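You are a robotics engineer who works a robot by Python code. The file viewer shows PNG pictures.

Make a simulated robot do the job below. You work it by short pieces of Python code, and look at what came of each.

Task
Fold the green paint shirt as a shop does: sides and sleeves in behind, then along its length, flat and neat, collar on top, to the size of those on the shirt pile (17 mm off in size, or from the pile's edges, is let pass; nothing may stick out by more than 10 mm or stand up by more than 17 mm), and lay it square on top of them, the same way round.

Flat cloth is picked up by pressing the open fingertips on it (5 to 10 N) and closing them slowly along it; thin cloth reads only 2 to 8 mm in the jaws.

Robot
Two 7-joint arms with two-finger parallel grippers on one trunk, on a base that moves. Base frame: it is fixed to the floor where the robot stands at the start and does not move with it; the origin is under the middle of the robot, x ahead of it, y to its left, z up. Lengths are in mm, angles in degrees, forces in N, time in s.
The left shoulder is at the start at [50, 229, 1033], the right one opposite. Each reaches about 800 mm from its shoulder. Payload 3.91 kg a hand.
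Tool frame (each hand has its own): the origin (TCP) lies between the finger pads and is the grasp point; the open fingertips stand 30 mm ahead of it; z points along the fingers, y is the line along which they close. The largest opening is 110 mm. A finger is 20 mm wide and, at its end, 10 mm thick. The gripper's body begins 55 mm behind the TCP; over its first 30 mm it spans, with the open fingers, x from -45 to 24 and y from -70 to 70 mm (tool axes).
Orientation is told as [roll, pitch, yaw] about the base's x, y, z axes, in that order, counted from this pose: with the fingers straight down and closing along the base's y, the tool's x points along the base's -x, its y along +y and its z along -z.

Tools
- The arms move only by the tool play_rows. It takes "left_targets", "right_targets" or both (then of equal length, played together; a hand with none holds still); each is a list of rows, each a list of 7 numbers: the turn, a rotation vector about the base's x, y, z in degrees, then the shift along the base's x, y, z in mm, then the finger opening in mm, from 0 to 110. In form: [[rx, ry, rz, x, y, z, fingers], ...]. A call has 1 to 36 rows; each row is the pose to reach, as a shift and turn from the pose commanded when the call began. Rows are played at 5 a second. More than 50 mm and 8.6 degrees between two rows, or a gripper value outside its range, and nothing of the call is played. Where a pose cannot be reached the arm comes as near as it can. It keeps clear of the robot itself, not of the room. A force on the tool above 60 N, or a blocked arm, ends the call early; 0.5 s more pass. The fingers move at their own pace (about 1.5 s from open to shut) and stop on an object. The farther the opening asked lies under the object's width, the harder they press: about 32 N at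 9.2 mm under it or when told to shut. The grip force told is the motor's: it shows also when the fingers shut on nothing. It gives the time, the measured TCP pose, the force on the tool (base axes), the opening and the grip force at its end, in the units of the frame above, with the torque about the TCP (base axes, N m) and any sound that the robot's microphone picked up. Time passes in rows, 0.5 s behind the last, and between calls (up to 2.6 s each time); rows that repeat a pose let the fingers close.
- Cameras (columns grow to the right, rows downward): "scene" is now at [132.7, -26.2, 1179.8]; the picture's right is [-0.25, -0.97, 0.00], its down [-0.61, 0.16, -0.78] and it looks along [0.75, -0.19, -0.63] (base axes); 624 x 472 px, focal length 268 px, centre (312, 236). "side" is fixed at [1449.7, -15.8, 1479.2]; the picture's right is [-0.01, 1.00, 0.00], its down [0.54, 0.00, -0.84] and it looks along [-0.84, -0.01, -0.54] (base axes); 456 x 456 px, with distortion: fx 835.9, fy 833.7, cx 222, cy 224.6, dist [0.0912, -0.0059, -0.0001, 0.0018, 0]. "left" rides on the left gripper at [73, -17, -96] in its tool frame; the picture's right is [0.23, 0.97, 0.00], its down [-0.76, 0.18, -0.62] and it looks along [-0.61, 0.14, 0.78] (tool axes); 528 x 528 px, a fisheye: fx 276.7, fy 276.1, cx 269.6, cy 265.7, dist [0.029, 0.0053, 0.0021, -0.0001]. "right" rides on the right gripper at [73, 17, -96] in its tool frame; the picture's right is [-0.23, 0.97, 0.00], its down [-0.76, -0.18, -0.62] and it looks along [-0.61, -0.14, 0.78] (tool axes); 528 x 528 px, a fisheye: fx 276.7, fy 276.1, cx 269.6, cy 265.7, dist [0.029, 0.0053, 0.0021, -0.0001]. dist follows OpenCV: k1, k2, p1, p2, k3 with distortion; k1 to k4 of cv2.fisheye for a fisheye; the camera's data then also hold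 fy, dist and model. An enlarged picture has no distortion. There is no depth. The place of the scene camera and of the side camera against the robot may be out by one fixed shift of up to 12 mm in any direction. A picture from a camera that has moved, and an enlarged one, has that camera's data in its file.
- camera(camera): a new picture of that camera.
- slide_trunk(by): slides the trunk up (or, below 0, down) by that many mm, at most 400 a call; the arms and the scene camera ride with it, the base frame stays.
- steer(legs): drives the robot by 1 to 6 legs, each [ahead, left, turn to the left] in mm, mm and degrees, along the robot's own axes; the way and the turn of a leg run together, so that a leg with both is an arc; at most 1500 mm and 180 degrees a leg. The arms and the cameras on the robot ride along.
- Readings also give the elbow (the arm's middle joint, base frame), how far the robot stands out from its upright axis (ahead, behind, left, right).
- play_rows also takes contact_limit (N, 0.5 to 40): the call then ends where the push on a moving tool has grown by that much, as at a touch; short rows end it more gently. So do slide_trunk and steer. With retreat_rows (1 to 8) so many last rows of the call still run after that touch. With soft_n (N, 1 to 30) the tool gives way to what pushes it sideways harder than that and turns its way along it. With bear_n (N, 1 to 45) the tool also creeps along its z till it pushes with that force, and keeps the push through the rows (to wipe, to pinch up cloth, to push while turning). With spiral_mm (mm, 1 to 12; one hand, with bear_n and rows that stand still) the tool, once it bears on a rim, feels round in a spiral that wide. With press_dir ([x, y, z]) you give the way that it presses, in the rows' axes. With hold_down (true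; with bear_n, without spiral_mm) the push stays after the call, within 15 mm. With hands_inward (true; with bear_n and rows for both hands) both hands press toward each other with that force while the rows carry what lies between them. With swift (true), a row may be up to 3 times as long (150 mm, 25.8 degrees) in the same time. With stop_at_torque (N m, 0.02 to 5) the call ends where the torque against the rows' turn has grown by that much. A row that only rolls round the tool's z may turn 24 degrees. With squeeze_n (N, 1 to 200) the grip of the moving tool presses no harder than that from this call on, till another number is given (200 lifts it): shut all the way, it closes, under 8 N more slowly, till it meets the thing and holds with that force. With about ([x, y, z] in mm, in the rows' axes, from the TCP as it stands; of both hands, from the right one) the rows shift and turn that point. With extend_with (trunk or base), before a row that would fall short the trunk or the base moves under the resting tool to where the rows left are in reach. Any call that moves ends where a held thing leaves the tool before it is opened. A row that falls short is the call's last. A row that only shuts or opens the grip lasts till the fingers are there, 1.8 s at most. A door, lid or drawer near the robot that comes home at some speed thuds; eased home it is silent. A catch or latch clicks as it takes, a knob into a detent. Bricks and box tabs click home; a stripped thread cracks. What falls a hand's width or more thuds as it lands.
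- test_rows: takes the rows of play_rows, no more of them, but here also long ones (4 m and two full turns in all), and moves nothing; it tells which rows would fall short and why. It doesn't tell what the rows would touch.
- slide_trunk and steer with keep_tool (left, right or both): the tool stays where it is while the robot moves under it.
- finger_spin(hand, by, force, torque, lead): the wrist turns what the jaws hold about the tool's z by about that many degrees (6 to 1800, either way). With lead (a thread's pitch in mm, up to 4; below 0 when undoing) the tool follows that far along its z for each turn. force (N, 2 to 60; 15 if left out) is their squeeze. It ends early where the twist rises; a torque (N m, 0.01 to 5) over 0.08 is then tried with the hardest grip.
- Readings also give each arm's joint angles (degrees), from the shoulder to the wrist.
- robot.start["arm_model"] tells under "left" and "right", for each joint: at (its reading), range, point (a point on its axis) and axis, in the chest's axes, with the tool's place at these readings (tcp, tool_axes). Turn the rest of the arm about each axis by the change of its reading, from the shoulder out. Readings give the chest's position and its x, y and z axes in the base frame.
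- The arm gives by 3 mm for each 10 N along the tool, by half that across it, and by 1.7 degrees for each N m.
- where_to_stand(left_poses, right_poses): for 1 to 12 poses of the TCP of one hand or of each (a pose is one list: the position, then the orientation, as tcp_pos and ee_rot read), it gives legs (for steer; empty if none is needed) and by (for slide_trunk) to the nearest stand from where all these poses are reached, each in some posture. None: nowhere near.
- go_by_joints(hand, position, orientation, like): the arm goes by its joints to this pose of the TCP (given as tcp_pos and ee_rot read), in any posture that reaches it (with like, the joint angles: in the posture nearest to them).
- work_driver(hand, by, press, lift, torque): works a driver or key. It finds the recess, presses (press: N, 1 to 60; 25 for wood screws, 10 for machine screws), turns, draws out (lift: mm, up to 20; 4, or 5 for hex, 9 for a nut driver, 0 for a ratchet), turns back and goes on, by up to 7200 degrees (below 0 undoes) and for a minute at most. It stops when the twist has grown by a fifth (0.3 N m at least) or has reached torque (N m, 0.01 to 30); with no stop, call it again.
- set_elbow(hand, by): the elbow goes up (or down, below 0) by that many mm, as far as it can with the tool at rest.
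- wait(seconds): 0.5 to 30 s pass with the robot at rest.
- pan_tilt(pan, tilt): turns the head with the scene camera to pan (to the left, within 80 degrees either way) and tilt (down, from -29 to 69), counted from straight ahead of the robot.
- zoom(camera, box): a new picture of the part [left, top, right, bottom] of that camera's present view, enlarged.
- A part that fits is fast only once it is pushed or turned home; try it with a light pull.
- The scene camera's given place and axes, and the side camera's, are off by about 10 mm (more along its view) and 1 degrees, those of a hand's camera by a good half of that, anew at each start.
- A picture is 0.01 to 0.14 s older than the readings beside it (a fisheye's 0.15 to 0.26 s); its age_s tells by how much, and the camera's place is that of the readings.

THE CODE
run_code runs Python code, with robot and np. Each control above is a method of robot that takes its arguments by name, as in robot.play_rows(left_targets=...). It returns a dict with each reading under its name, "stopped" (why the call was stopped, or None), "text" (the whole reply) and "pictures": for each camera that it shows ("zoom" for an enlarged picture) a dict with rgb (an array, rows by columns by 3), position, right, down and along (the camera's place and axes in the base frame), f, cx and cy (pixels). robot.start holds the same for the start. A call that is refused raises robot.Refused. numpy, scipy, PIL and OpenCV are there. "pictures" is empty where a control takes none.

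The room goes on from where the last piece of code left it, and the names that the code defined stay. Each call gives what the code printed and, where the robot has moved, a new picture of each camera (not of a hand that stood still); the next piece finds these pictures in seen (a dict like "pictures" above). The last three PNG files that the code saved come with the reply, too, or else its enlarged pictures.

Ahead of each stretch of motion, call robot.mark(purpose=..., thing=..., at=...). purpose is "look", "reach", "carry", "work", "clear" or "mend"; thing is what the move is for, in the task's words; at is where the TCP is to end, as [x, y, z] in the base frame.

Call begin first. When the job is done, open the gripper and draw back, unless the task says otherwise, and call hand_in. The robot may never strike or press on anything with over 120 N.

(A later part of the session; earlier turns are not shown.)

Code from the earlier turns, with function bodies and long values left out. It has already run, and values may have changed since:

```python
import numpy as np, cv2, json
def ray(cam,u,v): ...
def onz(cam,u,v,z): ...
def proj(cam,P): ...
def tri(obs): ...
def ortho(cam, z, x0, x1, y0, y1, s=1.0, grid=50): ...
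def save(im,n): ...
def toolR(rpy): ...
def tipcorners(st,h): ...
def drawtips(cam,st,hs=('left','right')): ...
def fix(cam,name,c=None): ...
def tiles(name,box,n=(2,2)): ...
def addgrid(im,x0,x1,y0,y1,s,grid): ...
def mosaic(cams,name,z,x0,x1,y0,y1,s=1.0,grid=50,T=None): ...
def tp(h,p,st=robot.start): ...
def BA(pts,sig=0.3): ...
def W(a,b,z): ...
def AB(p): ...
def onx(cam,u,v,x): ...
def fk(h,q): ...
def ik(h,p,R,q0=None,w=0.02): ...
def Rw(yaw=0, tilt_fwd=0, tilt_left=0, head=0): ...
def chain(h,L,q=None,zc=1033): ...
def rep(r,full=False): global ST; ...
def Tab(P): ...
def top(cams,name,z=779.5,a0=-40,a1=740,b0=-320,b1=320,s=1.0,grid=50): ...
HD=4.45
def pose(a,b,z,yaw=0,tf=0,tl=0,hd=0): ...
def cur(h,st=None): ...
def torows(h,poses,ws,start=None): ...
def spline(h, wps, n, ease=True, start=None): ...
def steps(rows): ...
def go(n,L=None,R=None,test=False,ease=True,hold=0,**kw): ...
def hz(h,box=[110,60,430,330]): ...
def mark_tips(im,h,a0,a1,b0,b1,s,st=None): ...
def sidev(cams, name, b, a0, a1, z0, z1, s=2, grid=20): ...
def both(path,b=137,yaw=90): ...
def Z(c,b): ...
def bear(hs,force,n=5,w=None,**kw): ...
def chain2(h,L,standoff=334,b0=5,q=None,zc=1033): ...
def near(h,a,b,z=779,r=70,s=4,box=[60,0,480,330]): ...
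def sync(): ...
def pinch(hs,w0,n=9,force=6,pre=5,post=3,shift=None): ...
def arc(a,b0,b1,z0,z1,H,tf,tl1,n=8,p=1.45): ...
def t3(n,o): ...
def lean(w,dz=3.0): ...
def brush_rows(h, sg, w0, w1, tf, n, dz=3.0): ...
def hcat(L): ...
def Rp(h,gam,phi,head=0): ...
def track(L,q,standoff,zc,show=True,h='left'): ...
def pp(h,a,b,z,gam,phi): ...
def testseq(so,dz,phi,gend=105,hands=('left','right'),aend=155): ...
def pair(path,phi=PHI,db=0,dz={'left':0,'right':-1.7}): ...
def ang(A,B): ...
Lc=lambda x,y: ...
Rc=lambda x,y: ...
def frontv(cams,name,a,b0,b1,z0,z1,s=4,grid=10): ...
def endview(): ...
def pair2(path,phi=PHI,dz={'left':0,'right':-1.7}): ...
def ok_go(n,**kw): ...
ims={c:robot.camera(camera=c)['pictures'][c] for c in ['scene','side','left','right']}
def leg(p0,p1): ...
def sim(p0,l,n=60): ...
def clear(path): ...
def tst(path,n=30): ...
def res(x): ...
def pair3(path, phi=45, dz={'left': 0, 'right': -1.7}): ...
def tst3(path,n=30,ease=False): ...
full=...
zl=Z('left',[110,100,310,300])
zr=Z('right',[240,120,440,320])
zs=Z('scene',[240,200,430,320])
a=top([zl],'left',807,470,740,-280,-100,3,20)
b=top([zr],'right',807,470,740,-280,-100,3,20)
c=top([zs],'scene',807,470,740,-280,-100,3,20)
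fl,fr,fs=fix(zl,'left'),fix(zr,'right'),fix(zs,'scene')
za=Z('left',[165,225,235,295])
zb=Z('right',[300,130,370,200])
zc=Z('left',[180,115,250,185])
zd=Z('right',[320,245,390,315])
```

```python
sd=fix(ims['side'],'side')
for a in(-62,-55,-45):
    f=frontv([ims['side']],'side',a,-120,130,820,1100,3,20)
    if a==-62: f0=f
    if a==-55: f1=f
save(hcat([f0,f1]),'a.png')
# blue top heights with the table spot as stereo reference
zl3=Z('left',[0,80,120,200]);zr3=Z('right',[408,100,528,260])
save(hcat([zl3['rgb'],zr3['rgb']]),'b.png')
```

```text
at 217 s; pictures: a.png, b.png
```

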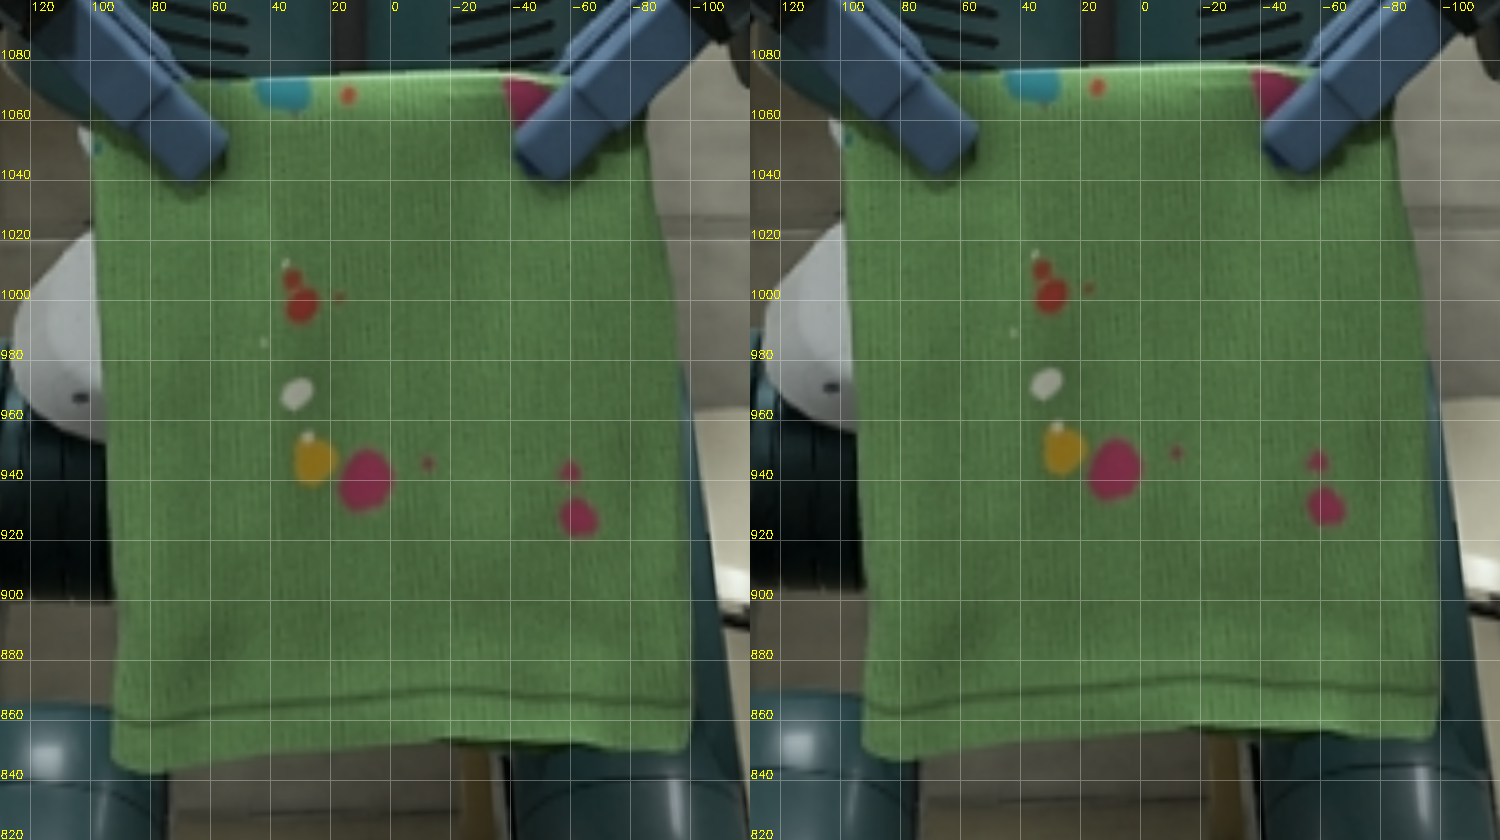

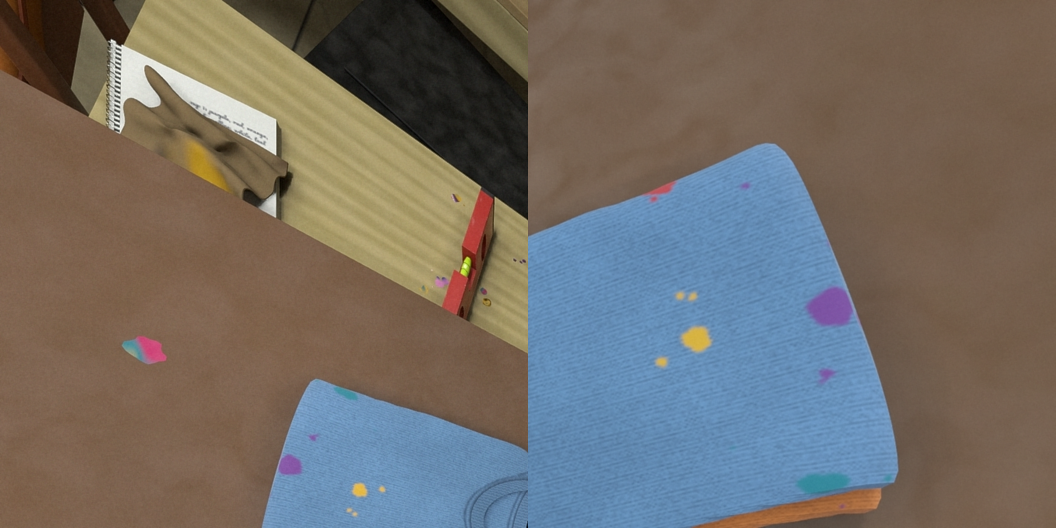

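```python
from scipy.optimize import brentq
def limlen(x,H,mu=0.58,l0=6):
    f=lambda l:l+mu*(l+l0)*np.arccosh(1+H/(mu*(l+l0)))-x
    if f(0)>0:
        c=brentq(lambda c:c*np.arccosh(1+H/c)-x,1e-3,50);return np.sqrt(H*H+2*H*c)
    l=brentq(f,0,400);c=mu*(l+l0);return l+np.sqrt(H*H+2*H*c)
for b in(-190,-180,-160,-140,-120,-100,-80,-60,-40,-25,-14):
    o=[]
    for L in(180,185,190):
        try:o.append(round(813+brentq(lambda H:limlen(b+200,H)-L,1,200)))
        except: o.append(None)
    print(b,o,'L-shape z',813+190+9-(b+200))
pre=[(0.2,591,-170,52,985,108,0),(0.5,592,-90,52,915,118,0)]
for g in(120,125,130):
  for end in[(594,0,100,862,g),(594,-8,105,858,g),(594,12,95,866,g-8),(594,8,100,866,g-12)]:
    t=tst3(pre+[(0.75,594,-12,52,832,g,0),(1,*end,0)],36);print(g,end,t[:130].replace('\n','|'))
```

```text
-190 [991, 996, 1001] L-shape z 1002
-180 [988, 993, 998] L-shape z 992
-160 [976, 981, 986] L-shape z 972
-140 [963, 968, 973] L-shape z 952
-120 [948, 954, 959] L-shape z 932
-100 [931, 937, 943] L-shape z 912
-80 [913, 919, 925] L-shape z 892
-60 [891, 897, 904] L-shape z 872
-40 [863, 871, 879] L-shape z 852
-25 [834, 846, 856] L-shape z 837
-14 [None, None, 831] L-shape z 826
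120 (594, 0, 100, 862, 120) every row is in reach
120 (594, -8, 105, 858, 120) every row is in reach
120 (594, 12, 95, 866, 112) every row is in reach
120 (594, 8, 100, 866, 108) every row is in reach
125 (594, 0, 100, 862, 125) every row is in reach
125 (594, -8, 105, 858, 125) every row is in reach
125 (594, 12, 95, 866, 117) every row is in reach
125 (594, 8, 100, 866, 113) every row is in reach
130 (594, 0, 100, 862, 130) left hand would fall short: row 31, 32, 33, 34, 35, 36 (row 31: the arm is stretched; short by 6.0 mm and 0.0 degrees; no clear po
130 (594, -8, 105, 858, 130) every row is in reach
130 (594, 12, 95, 866, 122) left hand would fall short: row 32 (row 32: the arm is stretched; short by 7.0 mm and 1.0 degrees; another posture of the arm reac
130 (594, 8, 100, 866, 118) every row is in reach
at 217 s; pictures: scene, side
```

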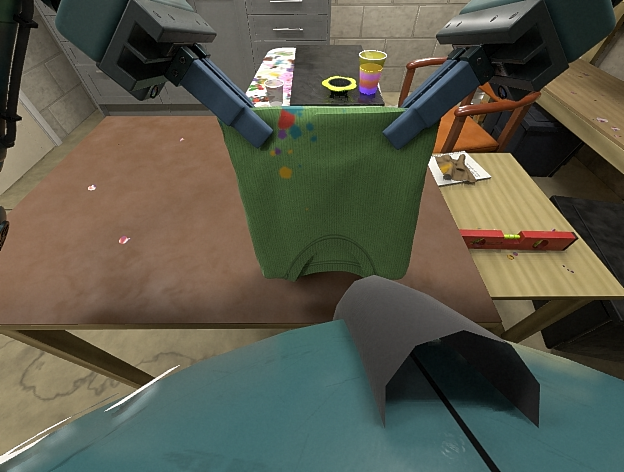

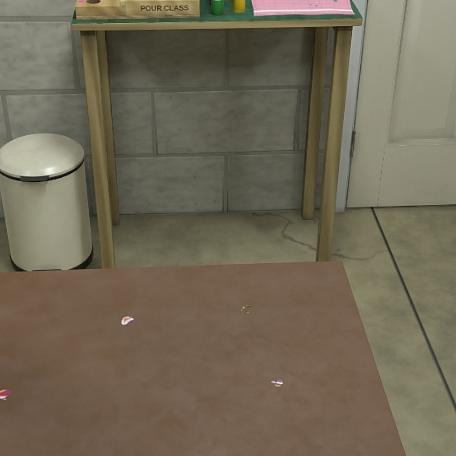

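```python
r=ok_go(17,**pair3([(0.2,591,-224,52,997,106,0),(0.42,591,-207,52,992,108,0),(0.7,591.5,-180,52,987,110,0),(1,592,-148,52,973,113,0)]))
zl=Z('left',[130,100,330,300]);zr=Z('right',[220,120,420,320]);zs=Z('scene',[240,160,430,290])
save(hcat([zl['rgb'],zr['rgb'],zs['rgb']]),'a.png')
```

```text
every row is in reach
left max step (np.float64(7.7), np.float64(0.7))
right max step (np.float64(7.7), np.float64(0.7))
stopped None | base [1102.0, -673.1, 94.9] chest z 1034.2 clock 221.1
  left tip ab [ 540.5 -147.6] z 972.2 rot [31.1, 40.7, -154.1] F [0.4, -0.6, 0.1] w 7.0 g 24.8 q [64, 29, -36, 97, -70, 99, -13]
  right tip ab [ 643.6 -147.5] z 970.9 rot [-30.7, 40.5, -16.8] F [-0.8, 0.2, 0.2] w 7.0 g 24.4 q [64, 30, -36, 97, -70, 99, -13]
["left joints allow a turn about the tool's z of: [160.0, -240.0]", "right joints allow a turn about the tool's z of: [200.0, -160.0]"]
at 221 s; pictures: scene, right, left, side, a.png
```

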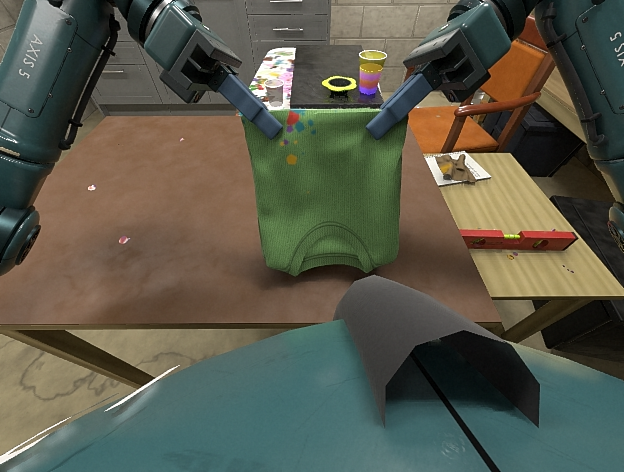

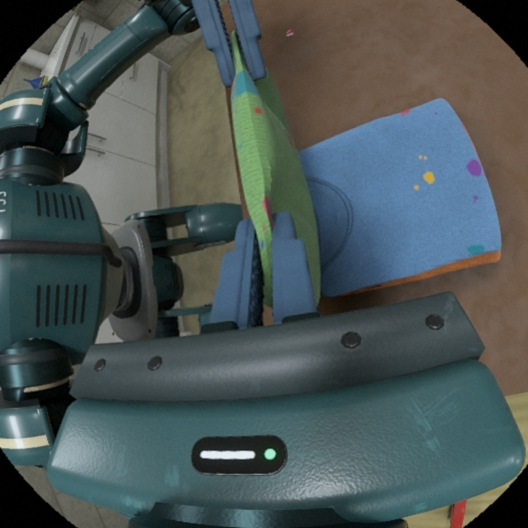

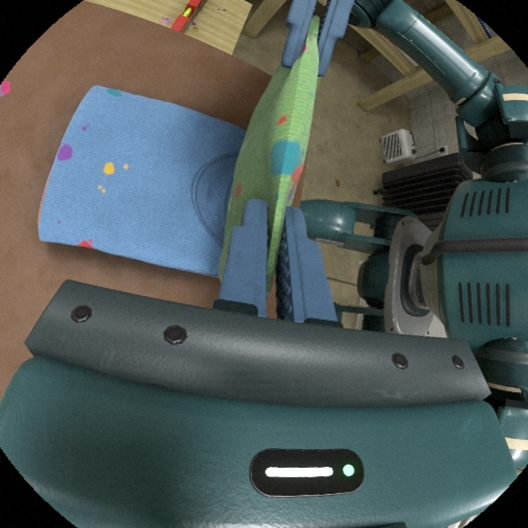

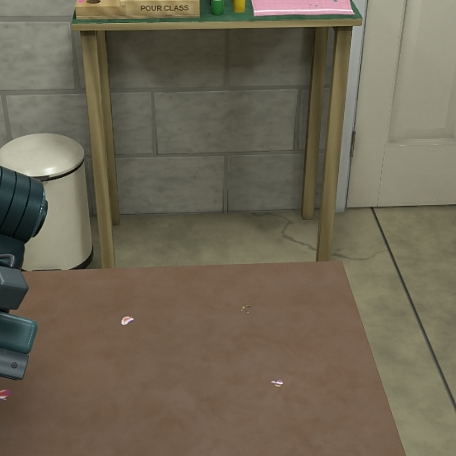

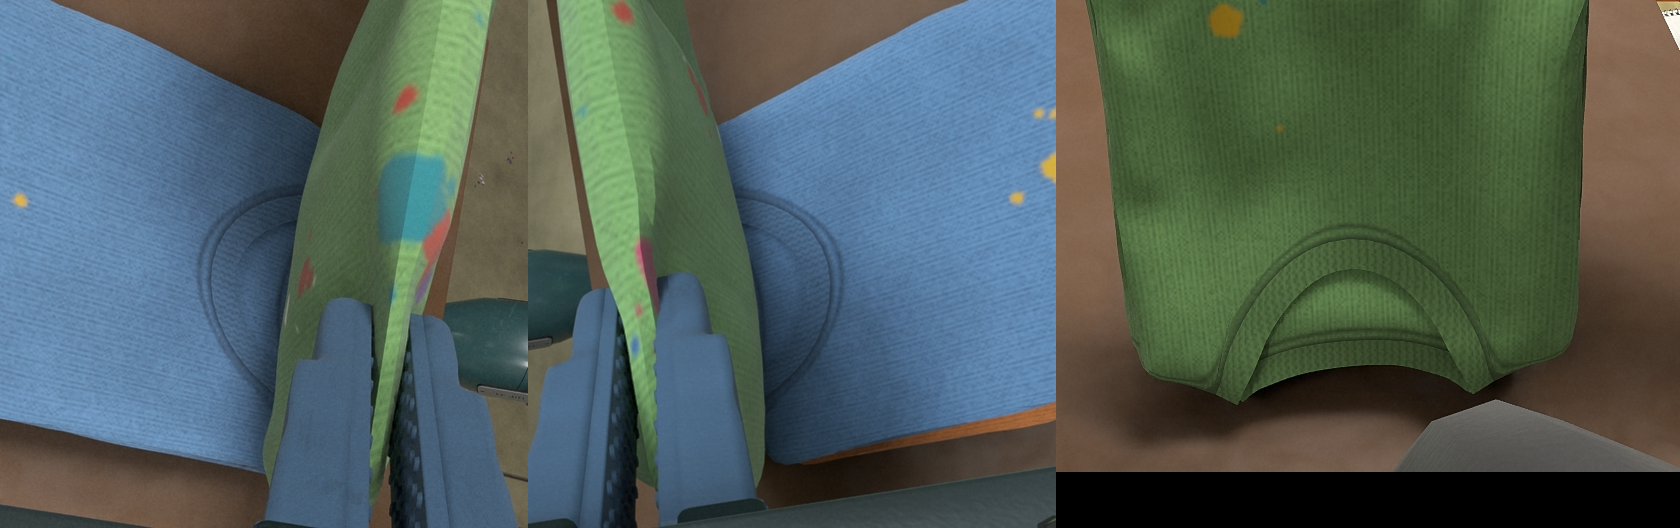

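```python
c=top([zs],'scene',815,470,740,-280,-100,3,20)
a=top([Z('left',[20,70,280,330])],'left',807,470,740,-200,40,2.5,20)
b=top([Z('right',[260,80,520,340])],'right',807,470,740,-200,40,2.5,20)
save(hcat([c,a,b]),'a.png')
```

```text
at 224 s; pictures: a.png
```

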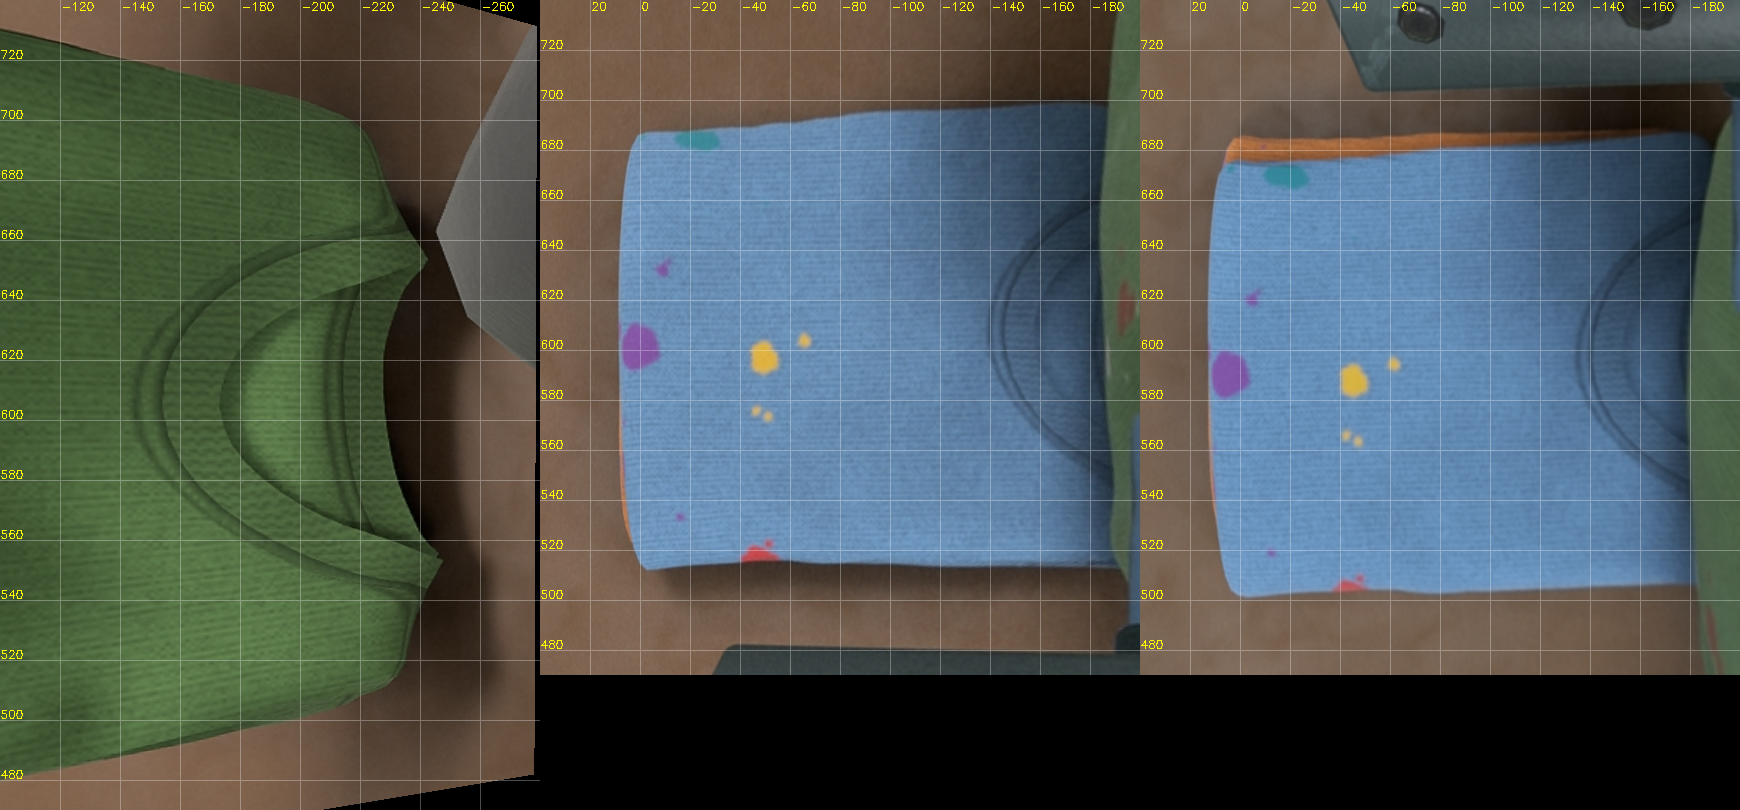

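```python
r=ok_go(17,**pair3([(0.22,592,-120,52,959,115,0),(0.58,592.5,-80,52,925,119,0),(1,593,-40,52,879,124,0)]))
zs=Z('scene',[235,140,425,290])
c=top([zs],'scene',820,470,740,-260,-60,3,20)
save(hcat([zs['rgb'],c]),'a.png')
```

```text
every row is in reach
left max step (np.float64(11.4), np.float64(0.9))
right max step (np.float64(11.4), np.float64(0.9))
stopped None | base [1102.0, -673.2, 94.9] chest z 1034.2 clock 227.5
  left tip ab [541.3 -39.4] z 878.7 rot [43.7, 36.0, -146.4] F [0.7, -0.6, 0.2] w 7.0 g 25.6 q [69, 16, -44, 53, -75, 105, -38]
  right tip ab [645.  -40.1] z 877.2 rot [-43.7, 35.8, -24.9] F [-0.8, 0.4, 0.6] w 7.0 g 24.7 q [68, 17, -44, 54, -75, 104, -37]
["left joints allow a turn about the tool's z of: [130.0, -210.0]", "right joints allow a turn about the tool's z of: [210.0, -130.0]"]
at 228 s; pictures: scene, right, left, side, a.png
```

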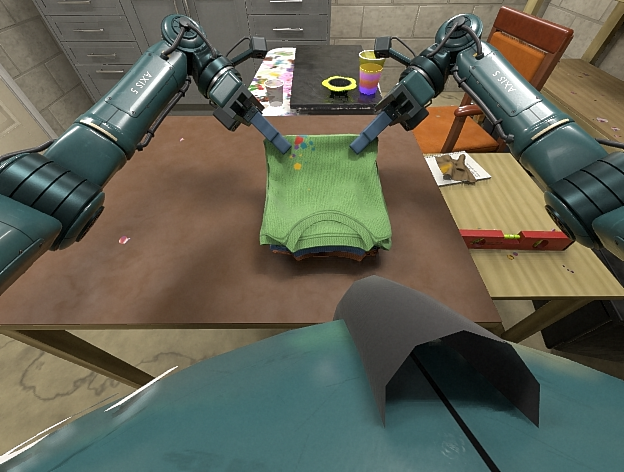

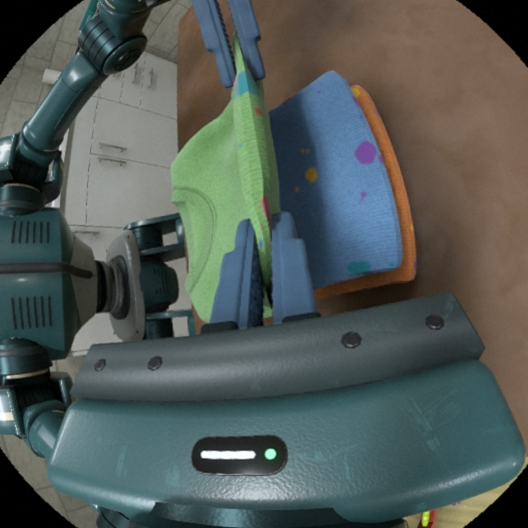

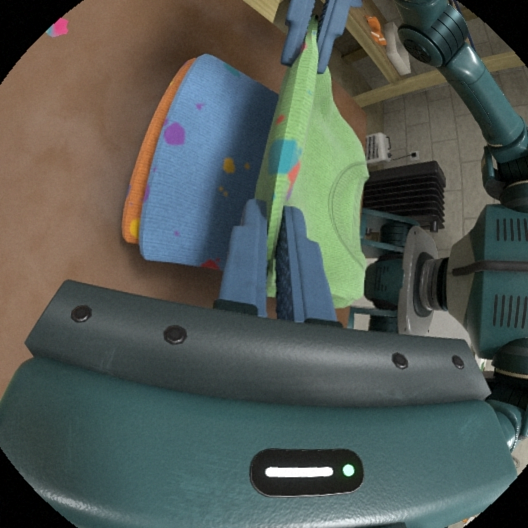

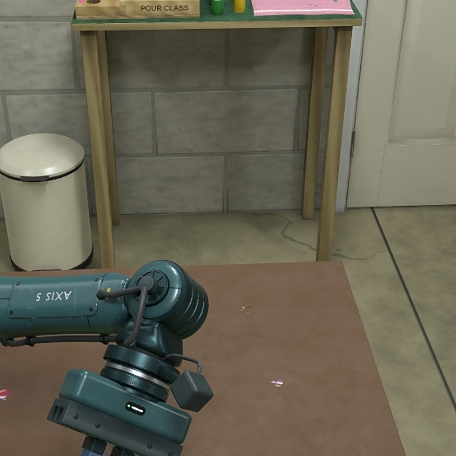

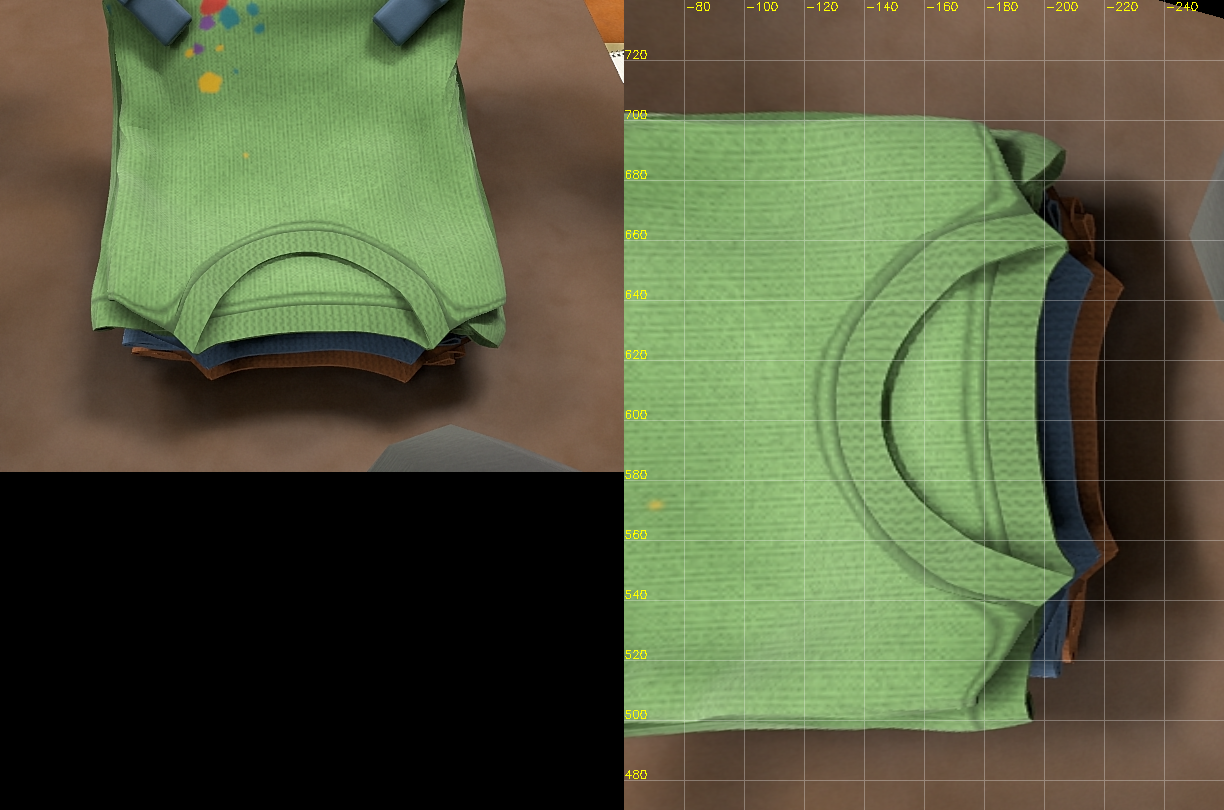

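```python
z1=Z('scene',[250,215,310,265]);z2=Z('scene',[350,218,410,268])
save(hcat([z1['rgb'],z2['rgb']]),'a.png')
zl=Z('left',[270,110,400,330]);zr=Z('right',[140,110,270,340])
save(hcat([np.rot90(zl['rgb'],-1),np.rot90(zr['rgb'],1)]),'b.png')
a=top([zl],'left',828,470,740,-260,-100,3,20);b=top([zr],'right',828,470,740,-260,-100,3,20);c=top([zs],'scene',828,470,740,-260,-100,3,20)
save(hcat([a,b,c]),'c.png')
```

```text
at 228 s; pictures: a.png, b.png, c.png
```

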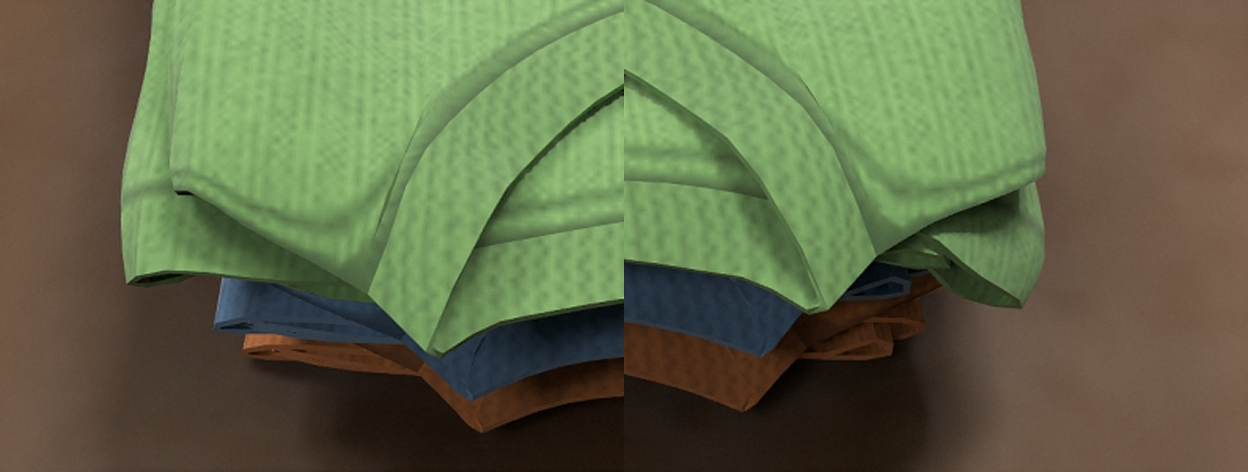

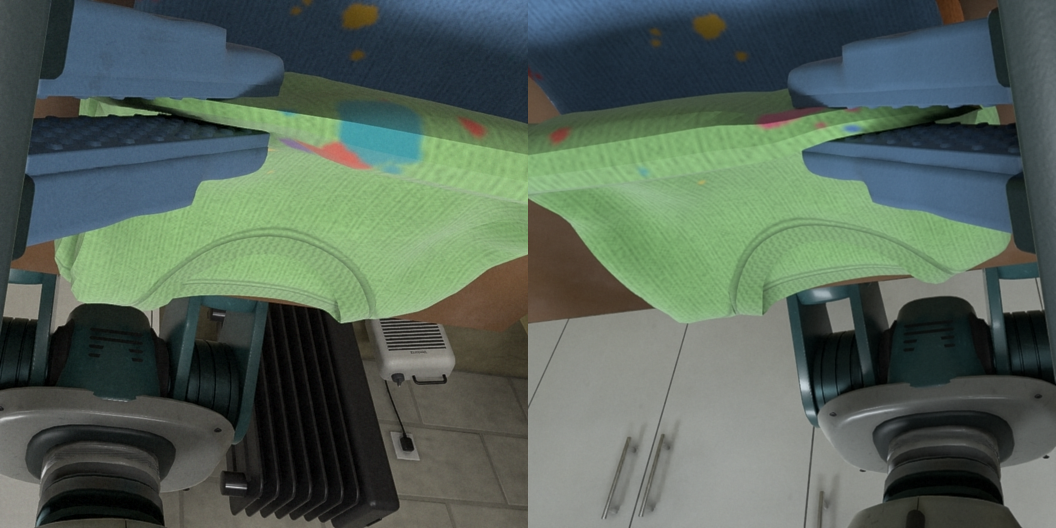

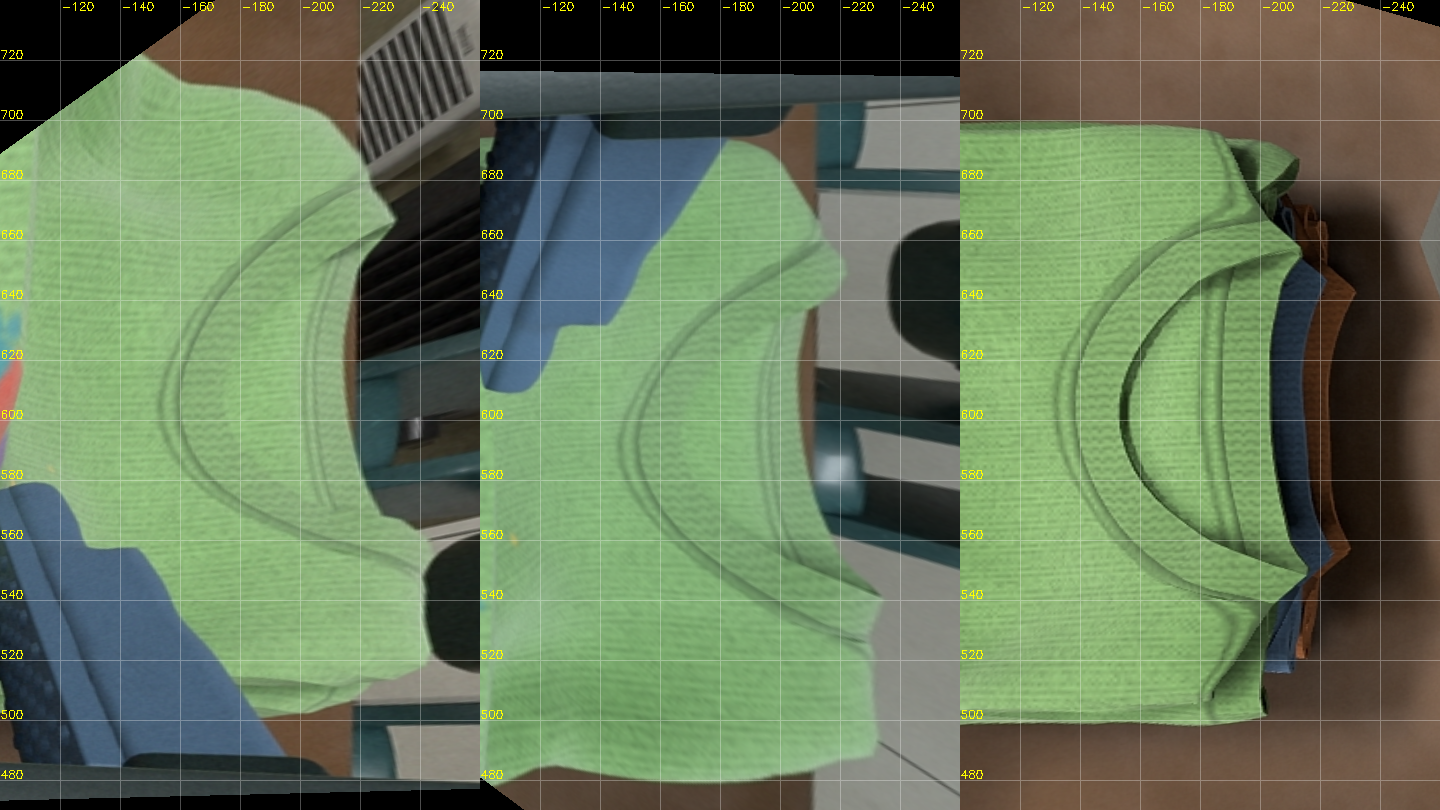

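```python
r=ok_go(10,**pair3([(0.5,593.5,-23,52,857,126,0),(1,594,-11,52,834,128,0)]))
zs=Z('scene',[235,140,425,290]);zl=Z('left',[270,110,420,340]);zr=Z('right',[120,110,270,340])
a=top([zl],'left',830,470,740,-260,-100,3,20);b=top([zr],'right',830,470,740,-260,-100,3,20);c=top([zs],'scene',830,470,740,-260,-100,3,20)
save(hcat([a,b,c]),'c.png')
save(hcat([zs['rgb'],endview()]),'a.png')
```

```text
every row is in reach
left max step (np.float64(7.0), np.float64(0.5))
right max step (np.float64(7.0), np.float64(0.5))
stopped None | base [1102.0, -673.2, 94.9] chest z 1034.3 clock 230.0
  left tip ab [541.4 -11.6] z 835.4 rot [47.7, 34.1, -144.1] F [0.5, -1.4, 3.8] w 7.0 g 26.1 q [74, 7, -48, 25, -78, 107, -53]
  right tip ab [645.8 -11.3] z 832.8 rot [-47.9, 33.8, -27.2] F [-1.2, -0.3, 2.3] w 7.0 g 25.1 q [74, 8, -48, 26, -78, 107, -53]
["left joints allow a turn about the tool's z of: [120.0, -220.0]", "right joints allow a turn about the tool's z of: [220.0, -120.0]"]
at 230 s; pictures: scene, right, left, side, c.png, a.png
```

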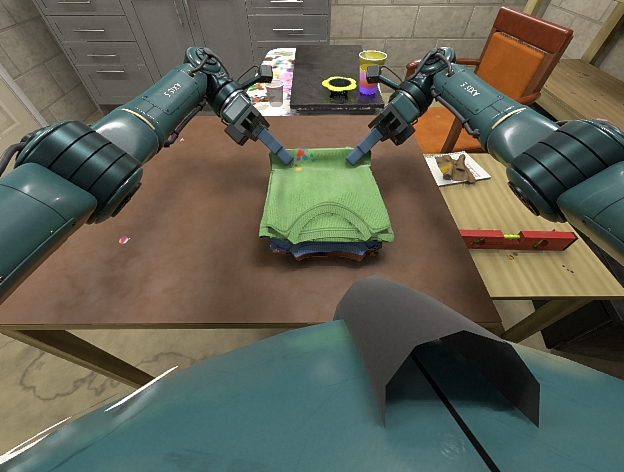

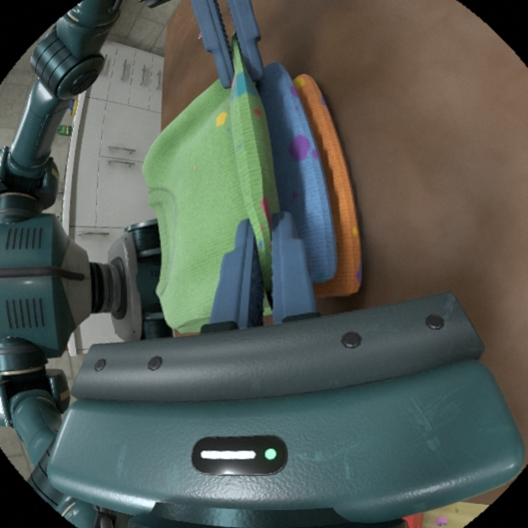

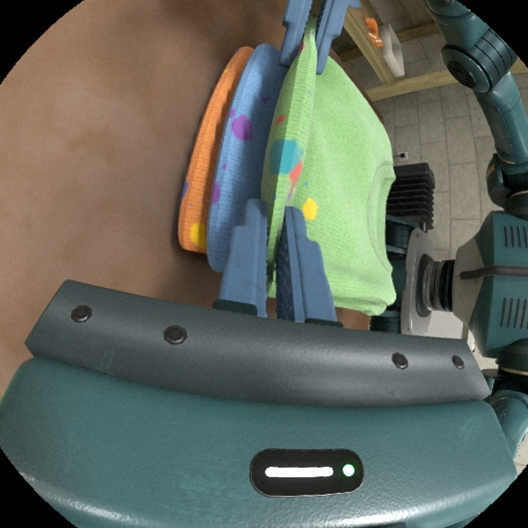

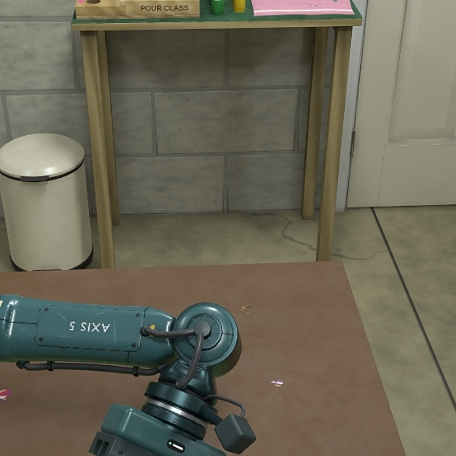

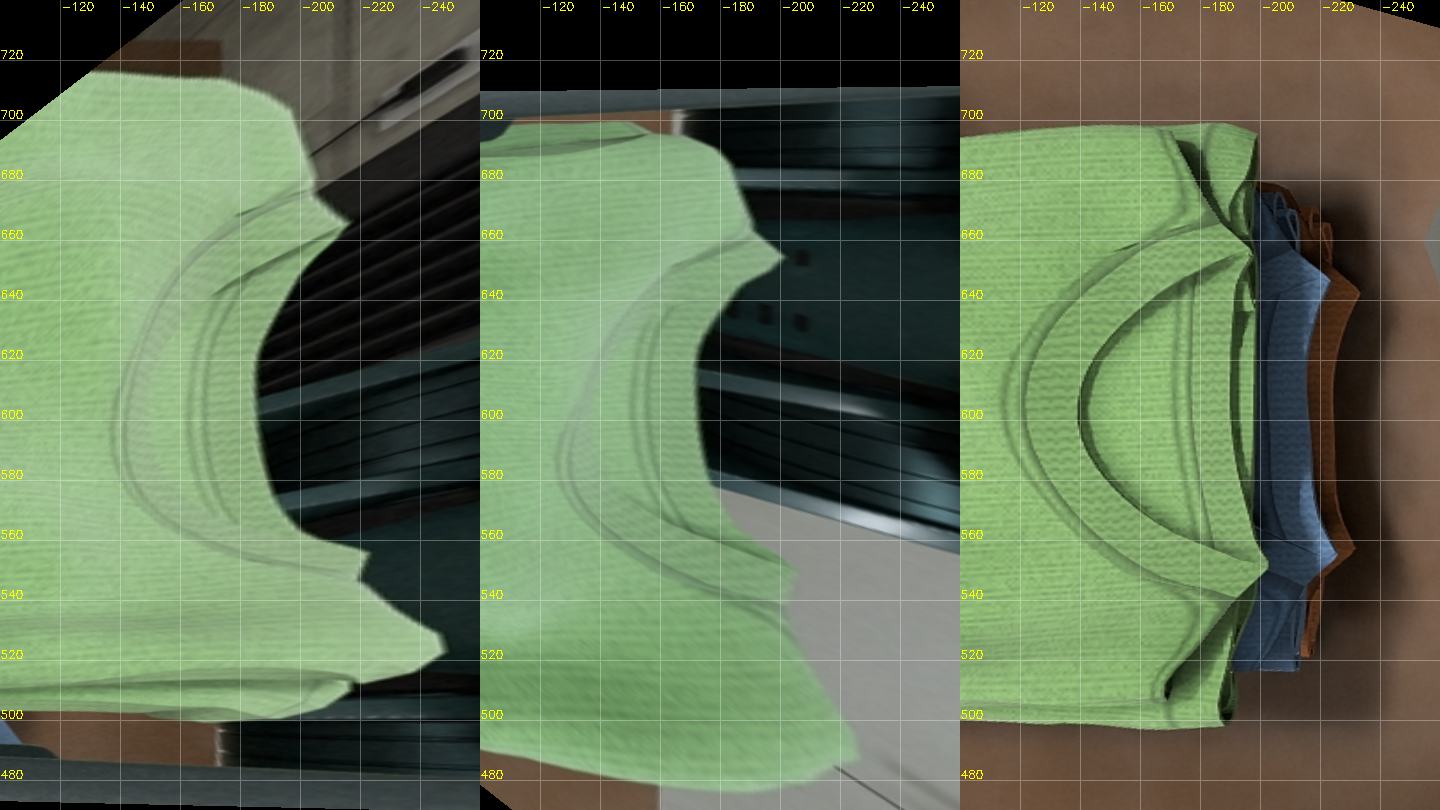

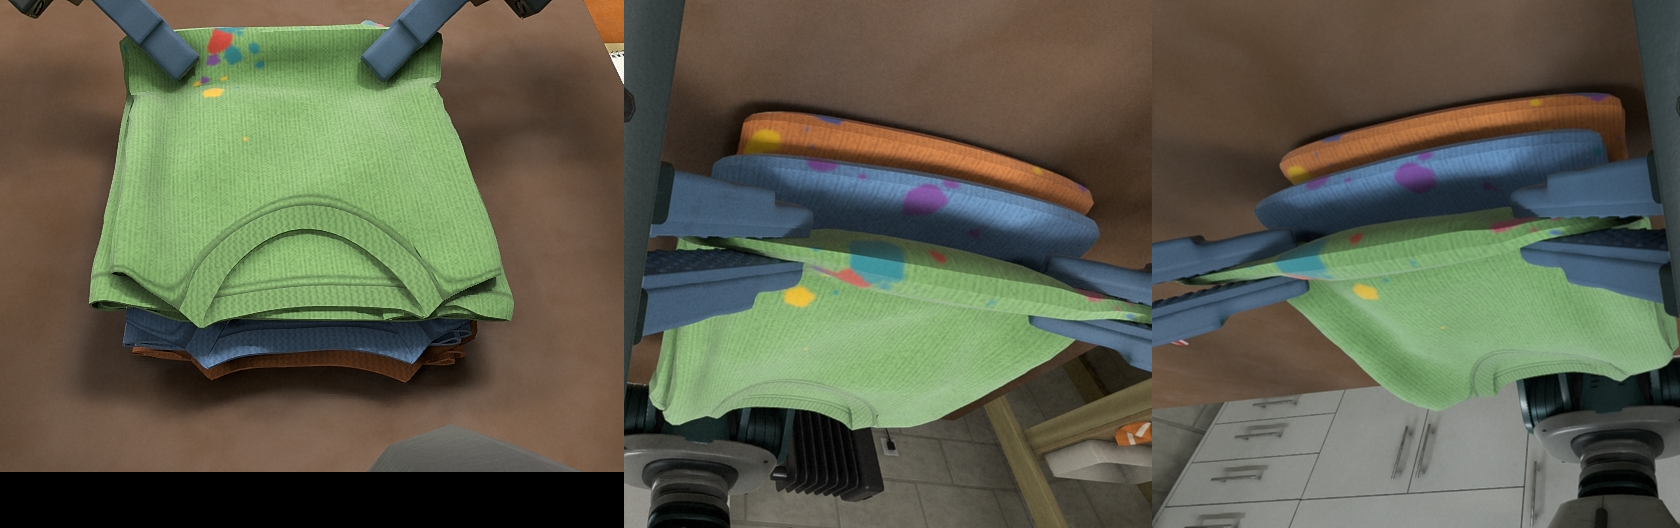

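```python
path=[(0.05,594,-13,52,837,128,15),(0.10,594,-16,52,840,128,23),(0.17,594,-17,52,841.5,128,25),
      (0.34,594,-6,76,852,123,25),(0.55,594,4,110,866,114,25),(0.72,594,0,122,895,104,25),(1,594,-30,122,950,90,25)]
print(tst3(path,26))
robot.mark(purpose='clear',thing='green paint shirt',at=[float(x) for x in W(594-143,-30,971)])
r=ok_go(26,ease=False,squeeze_n=200,**pair3(path))
```

```text
every row is in reach
every row is in reach
left max step (np.float64(10.4), np.float64(2.3))
right max step (np.float64(10.5), np.float64(2.3))
stopped None | base [1102.0, -673.1, 94.9] chest z 1033.8 clock 235.7
  left tip ab [471.7 -29.7] z 949.2 rot [-0.2, 45.1, -175.8] F [0.0, -0.2, 0.2] w 23.0 g 0.0 q [68, 33, -38, 80, -81, 95, -47]
  right tip ab [716.2 -30.1] z 948.2 rot [-0.1, 44.9, 4.2] F [-0.6, 0.5, 0.4] w 23.0 g 0.0 q [68, 34, -38, 81, -81, 95, -47]
["left joints allow a turn about the tool's z of: [120.0, -220.0]", "right joints allow a turn about the tool's z of: [220.0, -120.0]"]
at 236 s; pictures: scene, right, left, side
```

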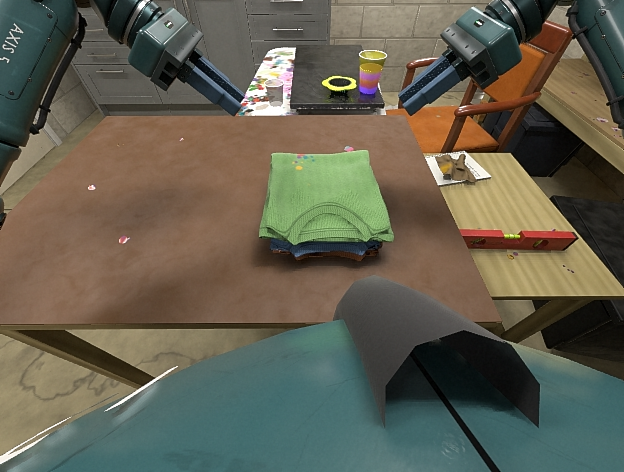

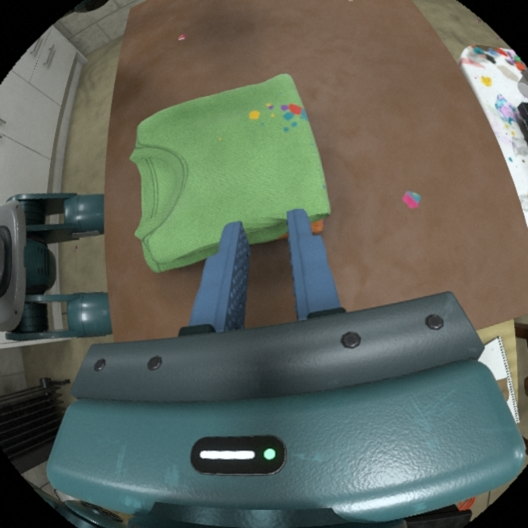

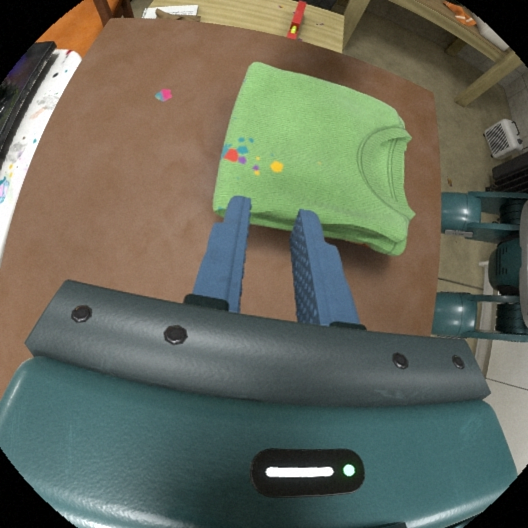

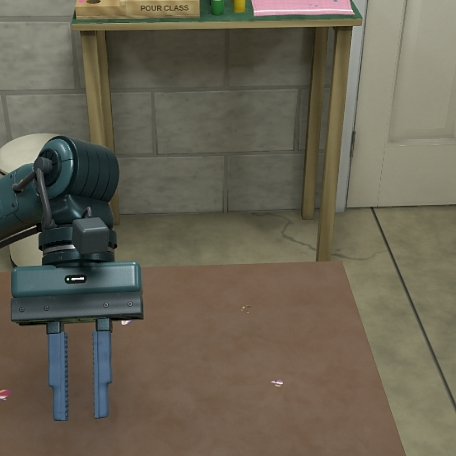

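```python
zl=Z('left',[200,45,430,275]);zr=Z('right',[115,60,345,290]);zs=Z('scene',[240,135,415,270])
save(hcat([zl['rgb'],zr['rgb'],zs['rgb']]),'a.png')
TL=tiles('left',[200,45,430,275]);TR=tiles('right',[115,60,345,290]);TS=tiles('scene',[240,135,415,270])
a=top(TL,'left',830,470,730,-240,50,2.2,20);b=top(TR,'right',830,470,730,-240,50,2.2,20);c=top(TS,'scene',830,470,730,-240,50,2.2,20)
save(hcat([a,b,c]),'b.png')
fl,fr,fs=fix(zl,'left'),fix(zr,'right'),fix(zs,'scene')
print(AB(fl['position']),fl['position'][2],AB(fr['position']),fr['position'][2])
sl=Z('left',[140,72,186,118]);sr=Z('right',[388,176,434,222]);ss=Z('scene',[325,130,371,166])
save(hcat([sl['rgb'],sr['rgb'],ss['rgb']]),'c.png')
```

```text
[431.89660029 -14.32238303] 1084.7899584754987 [753.42311467 -11.97056804] 1093.2043788447418
at 236 s; pictures: a.png, b.png, c.png
```

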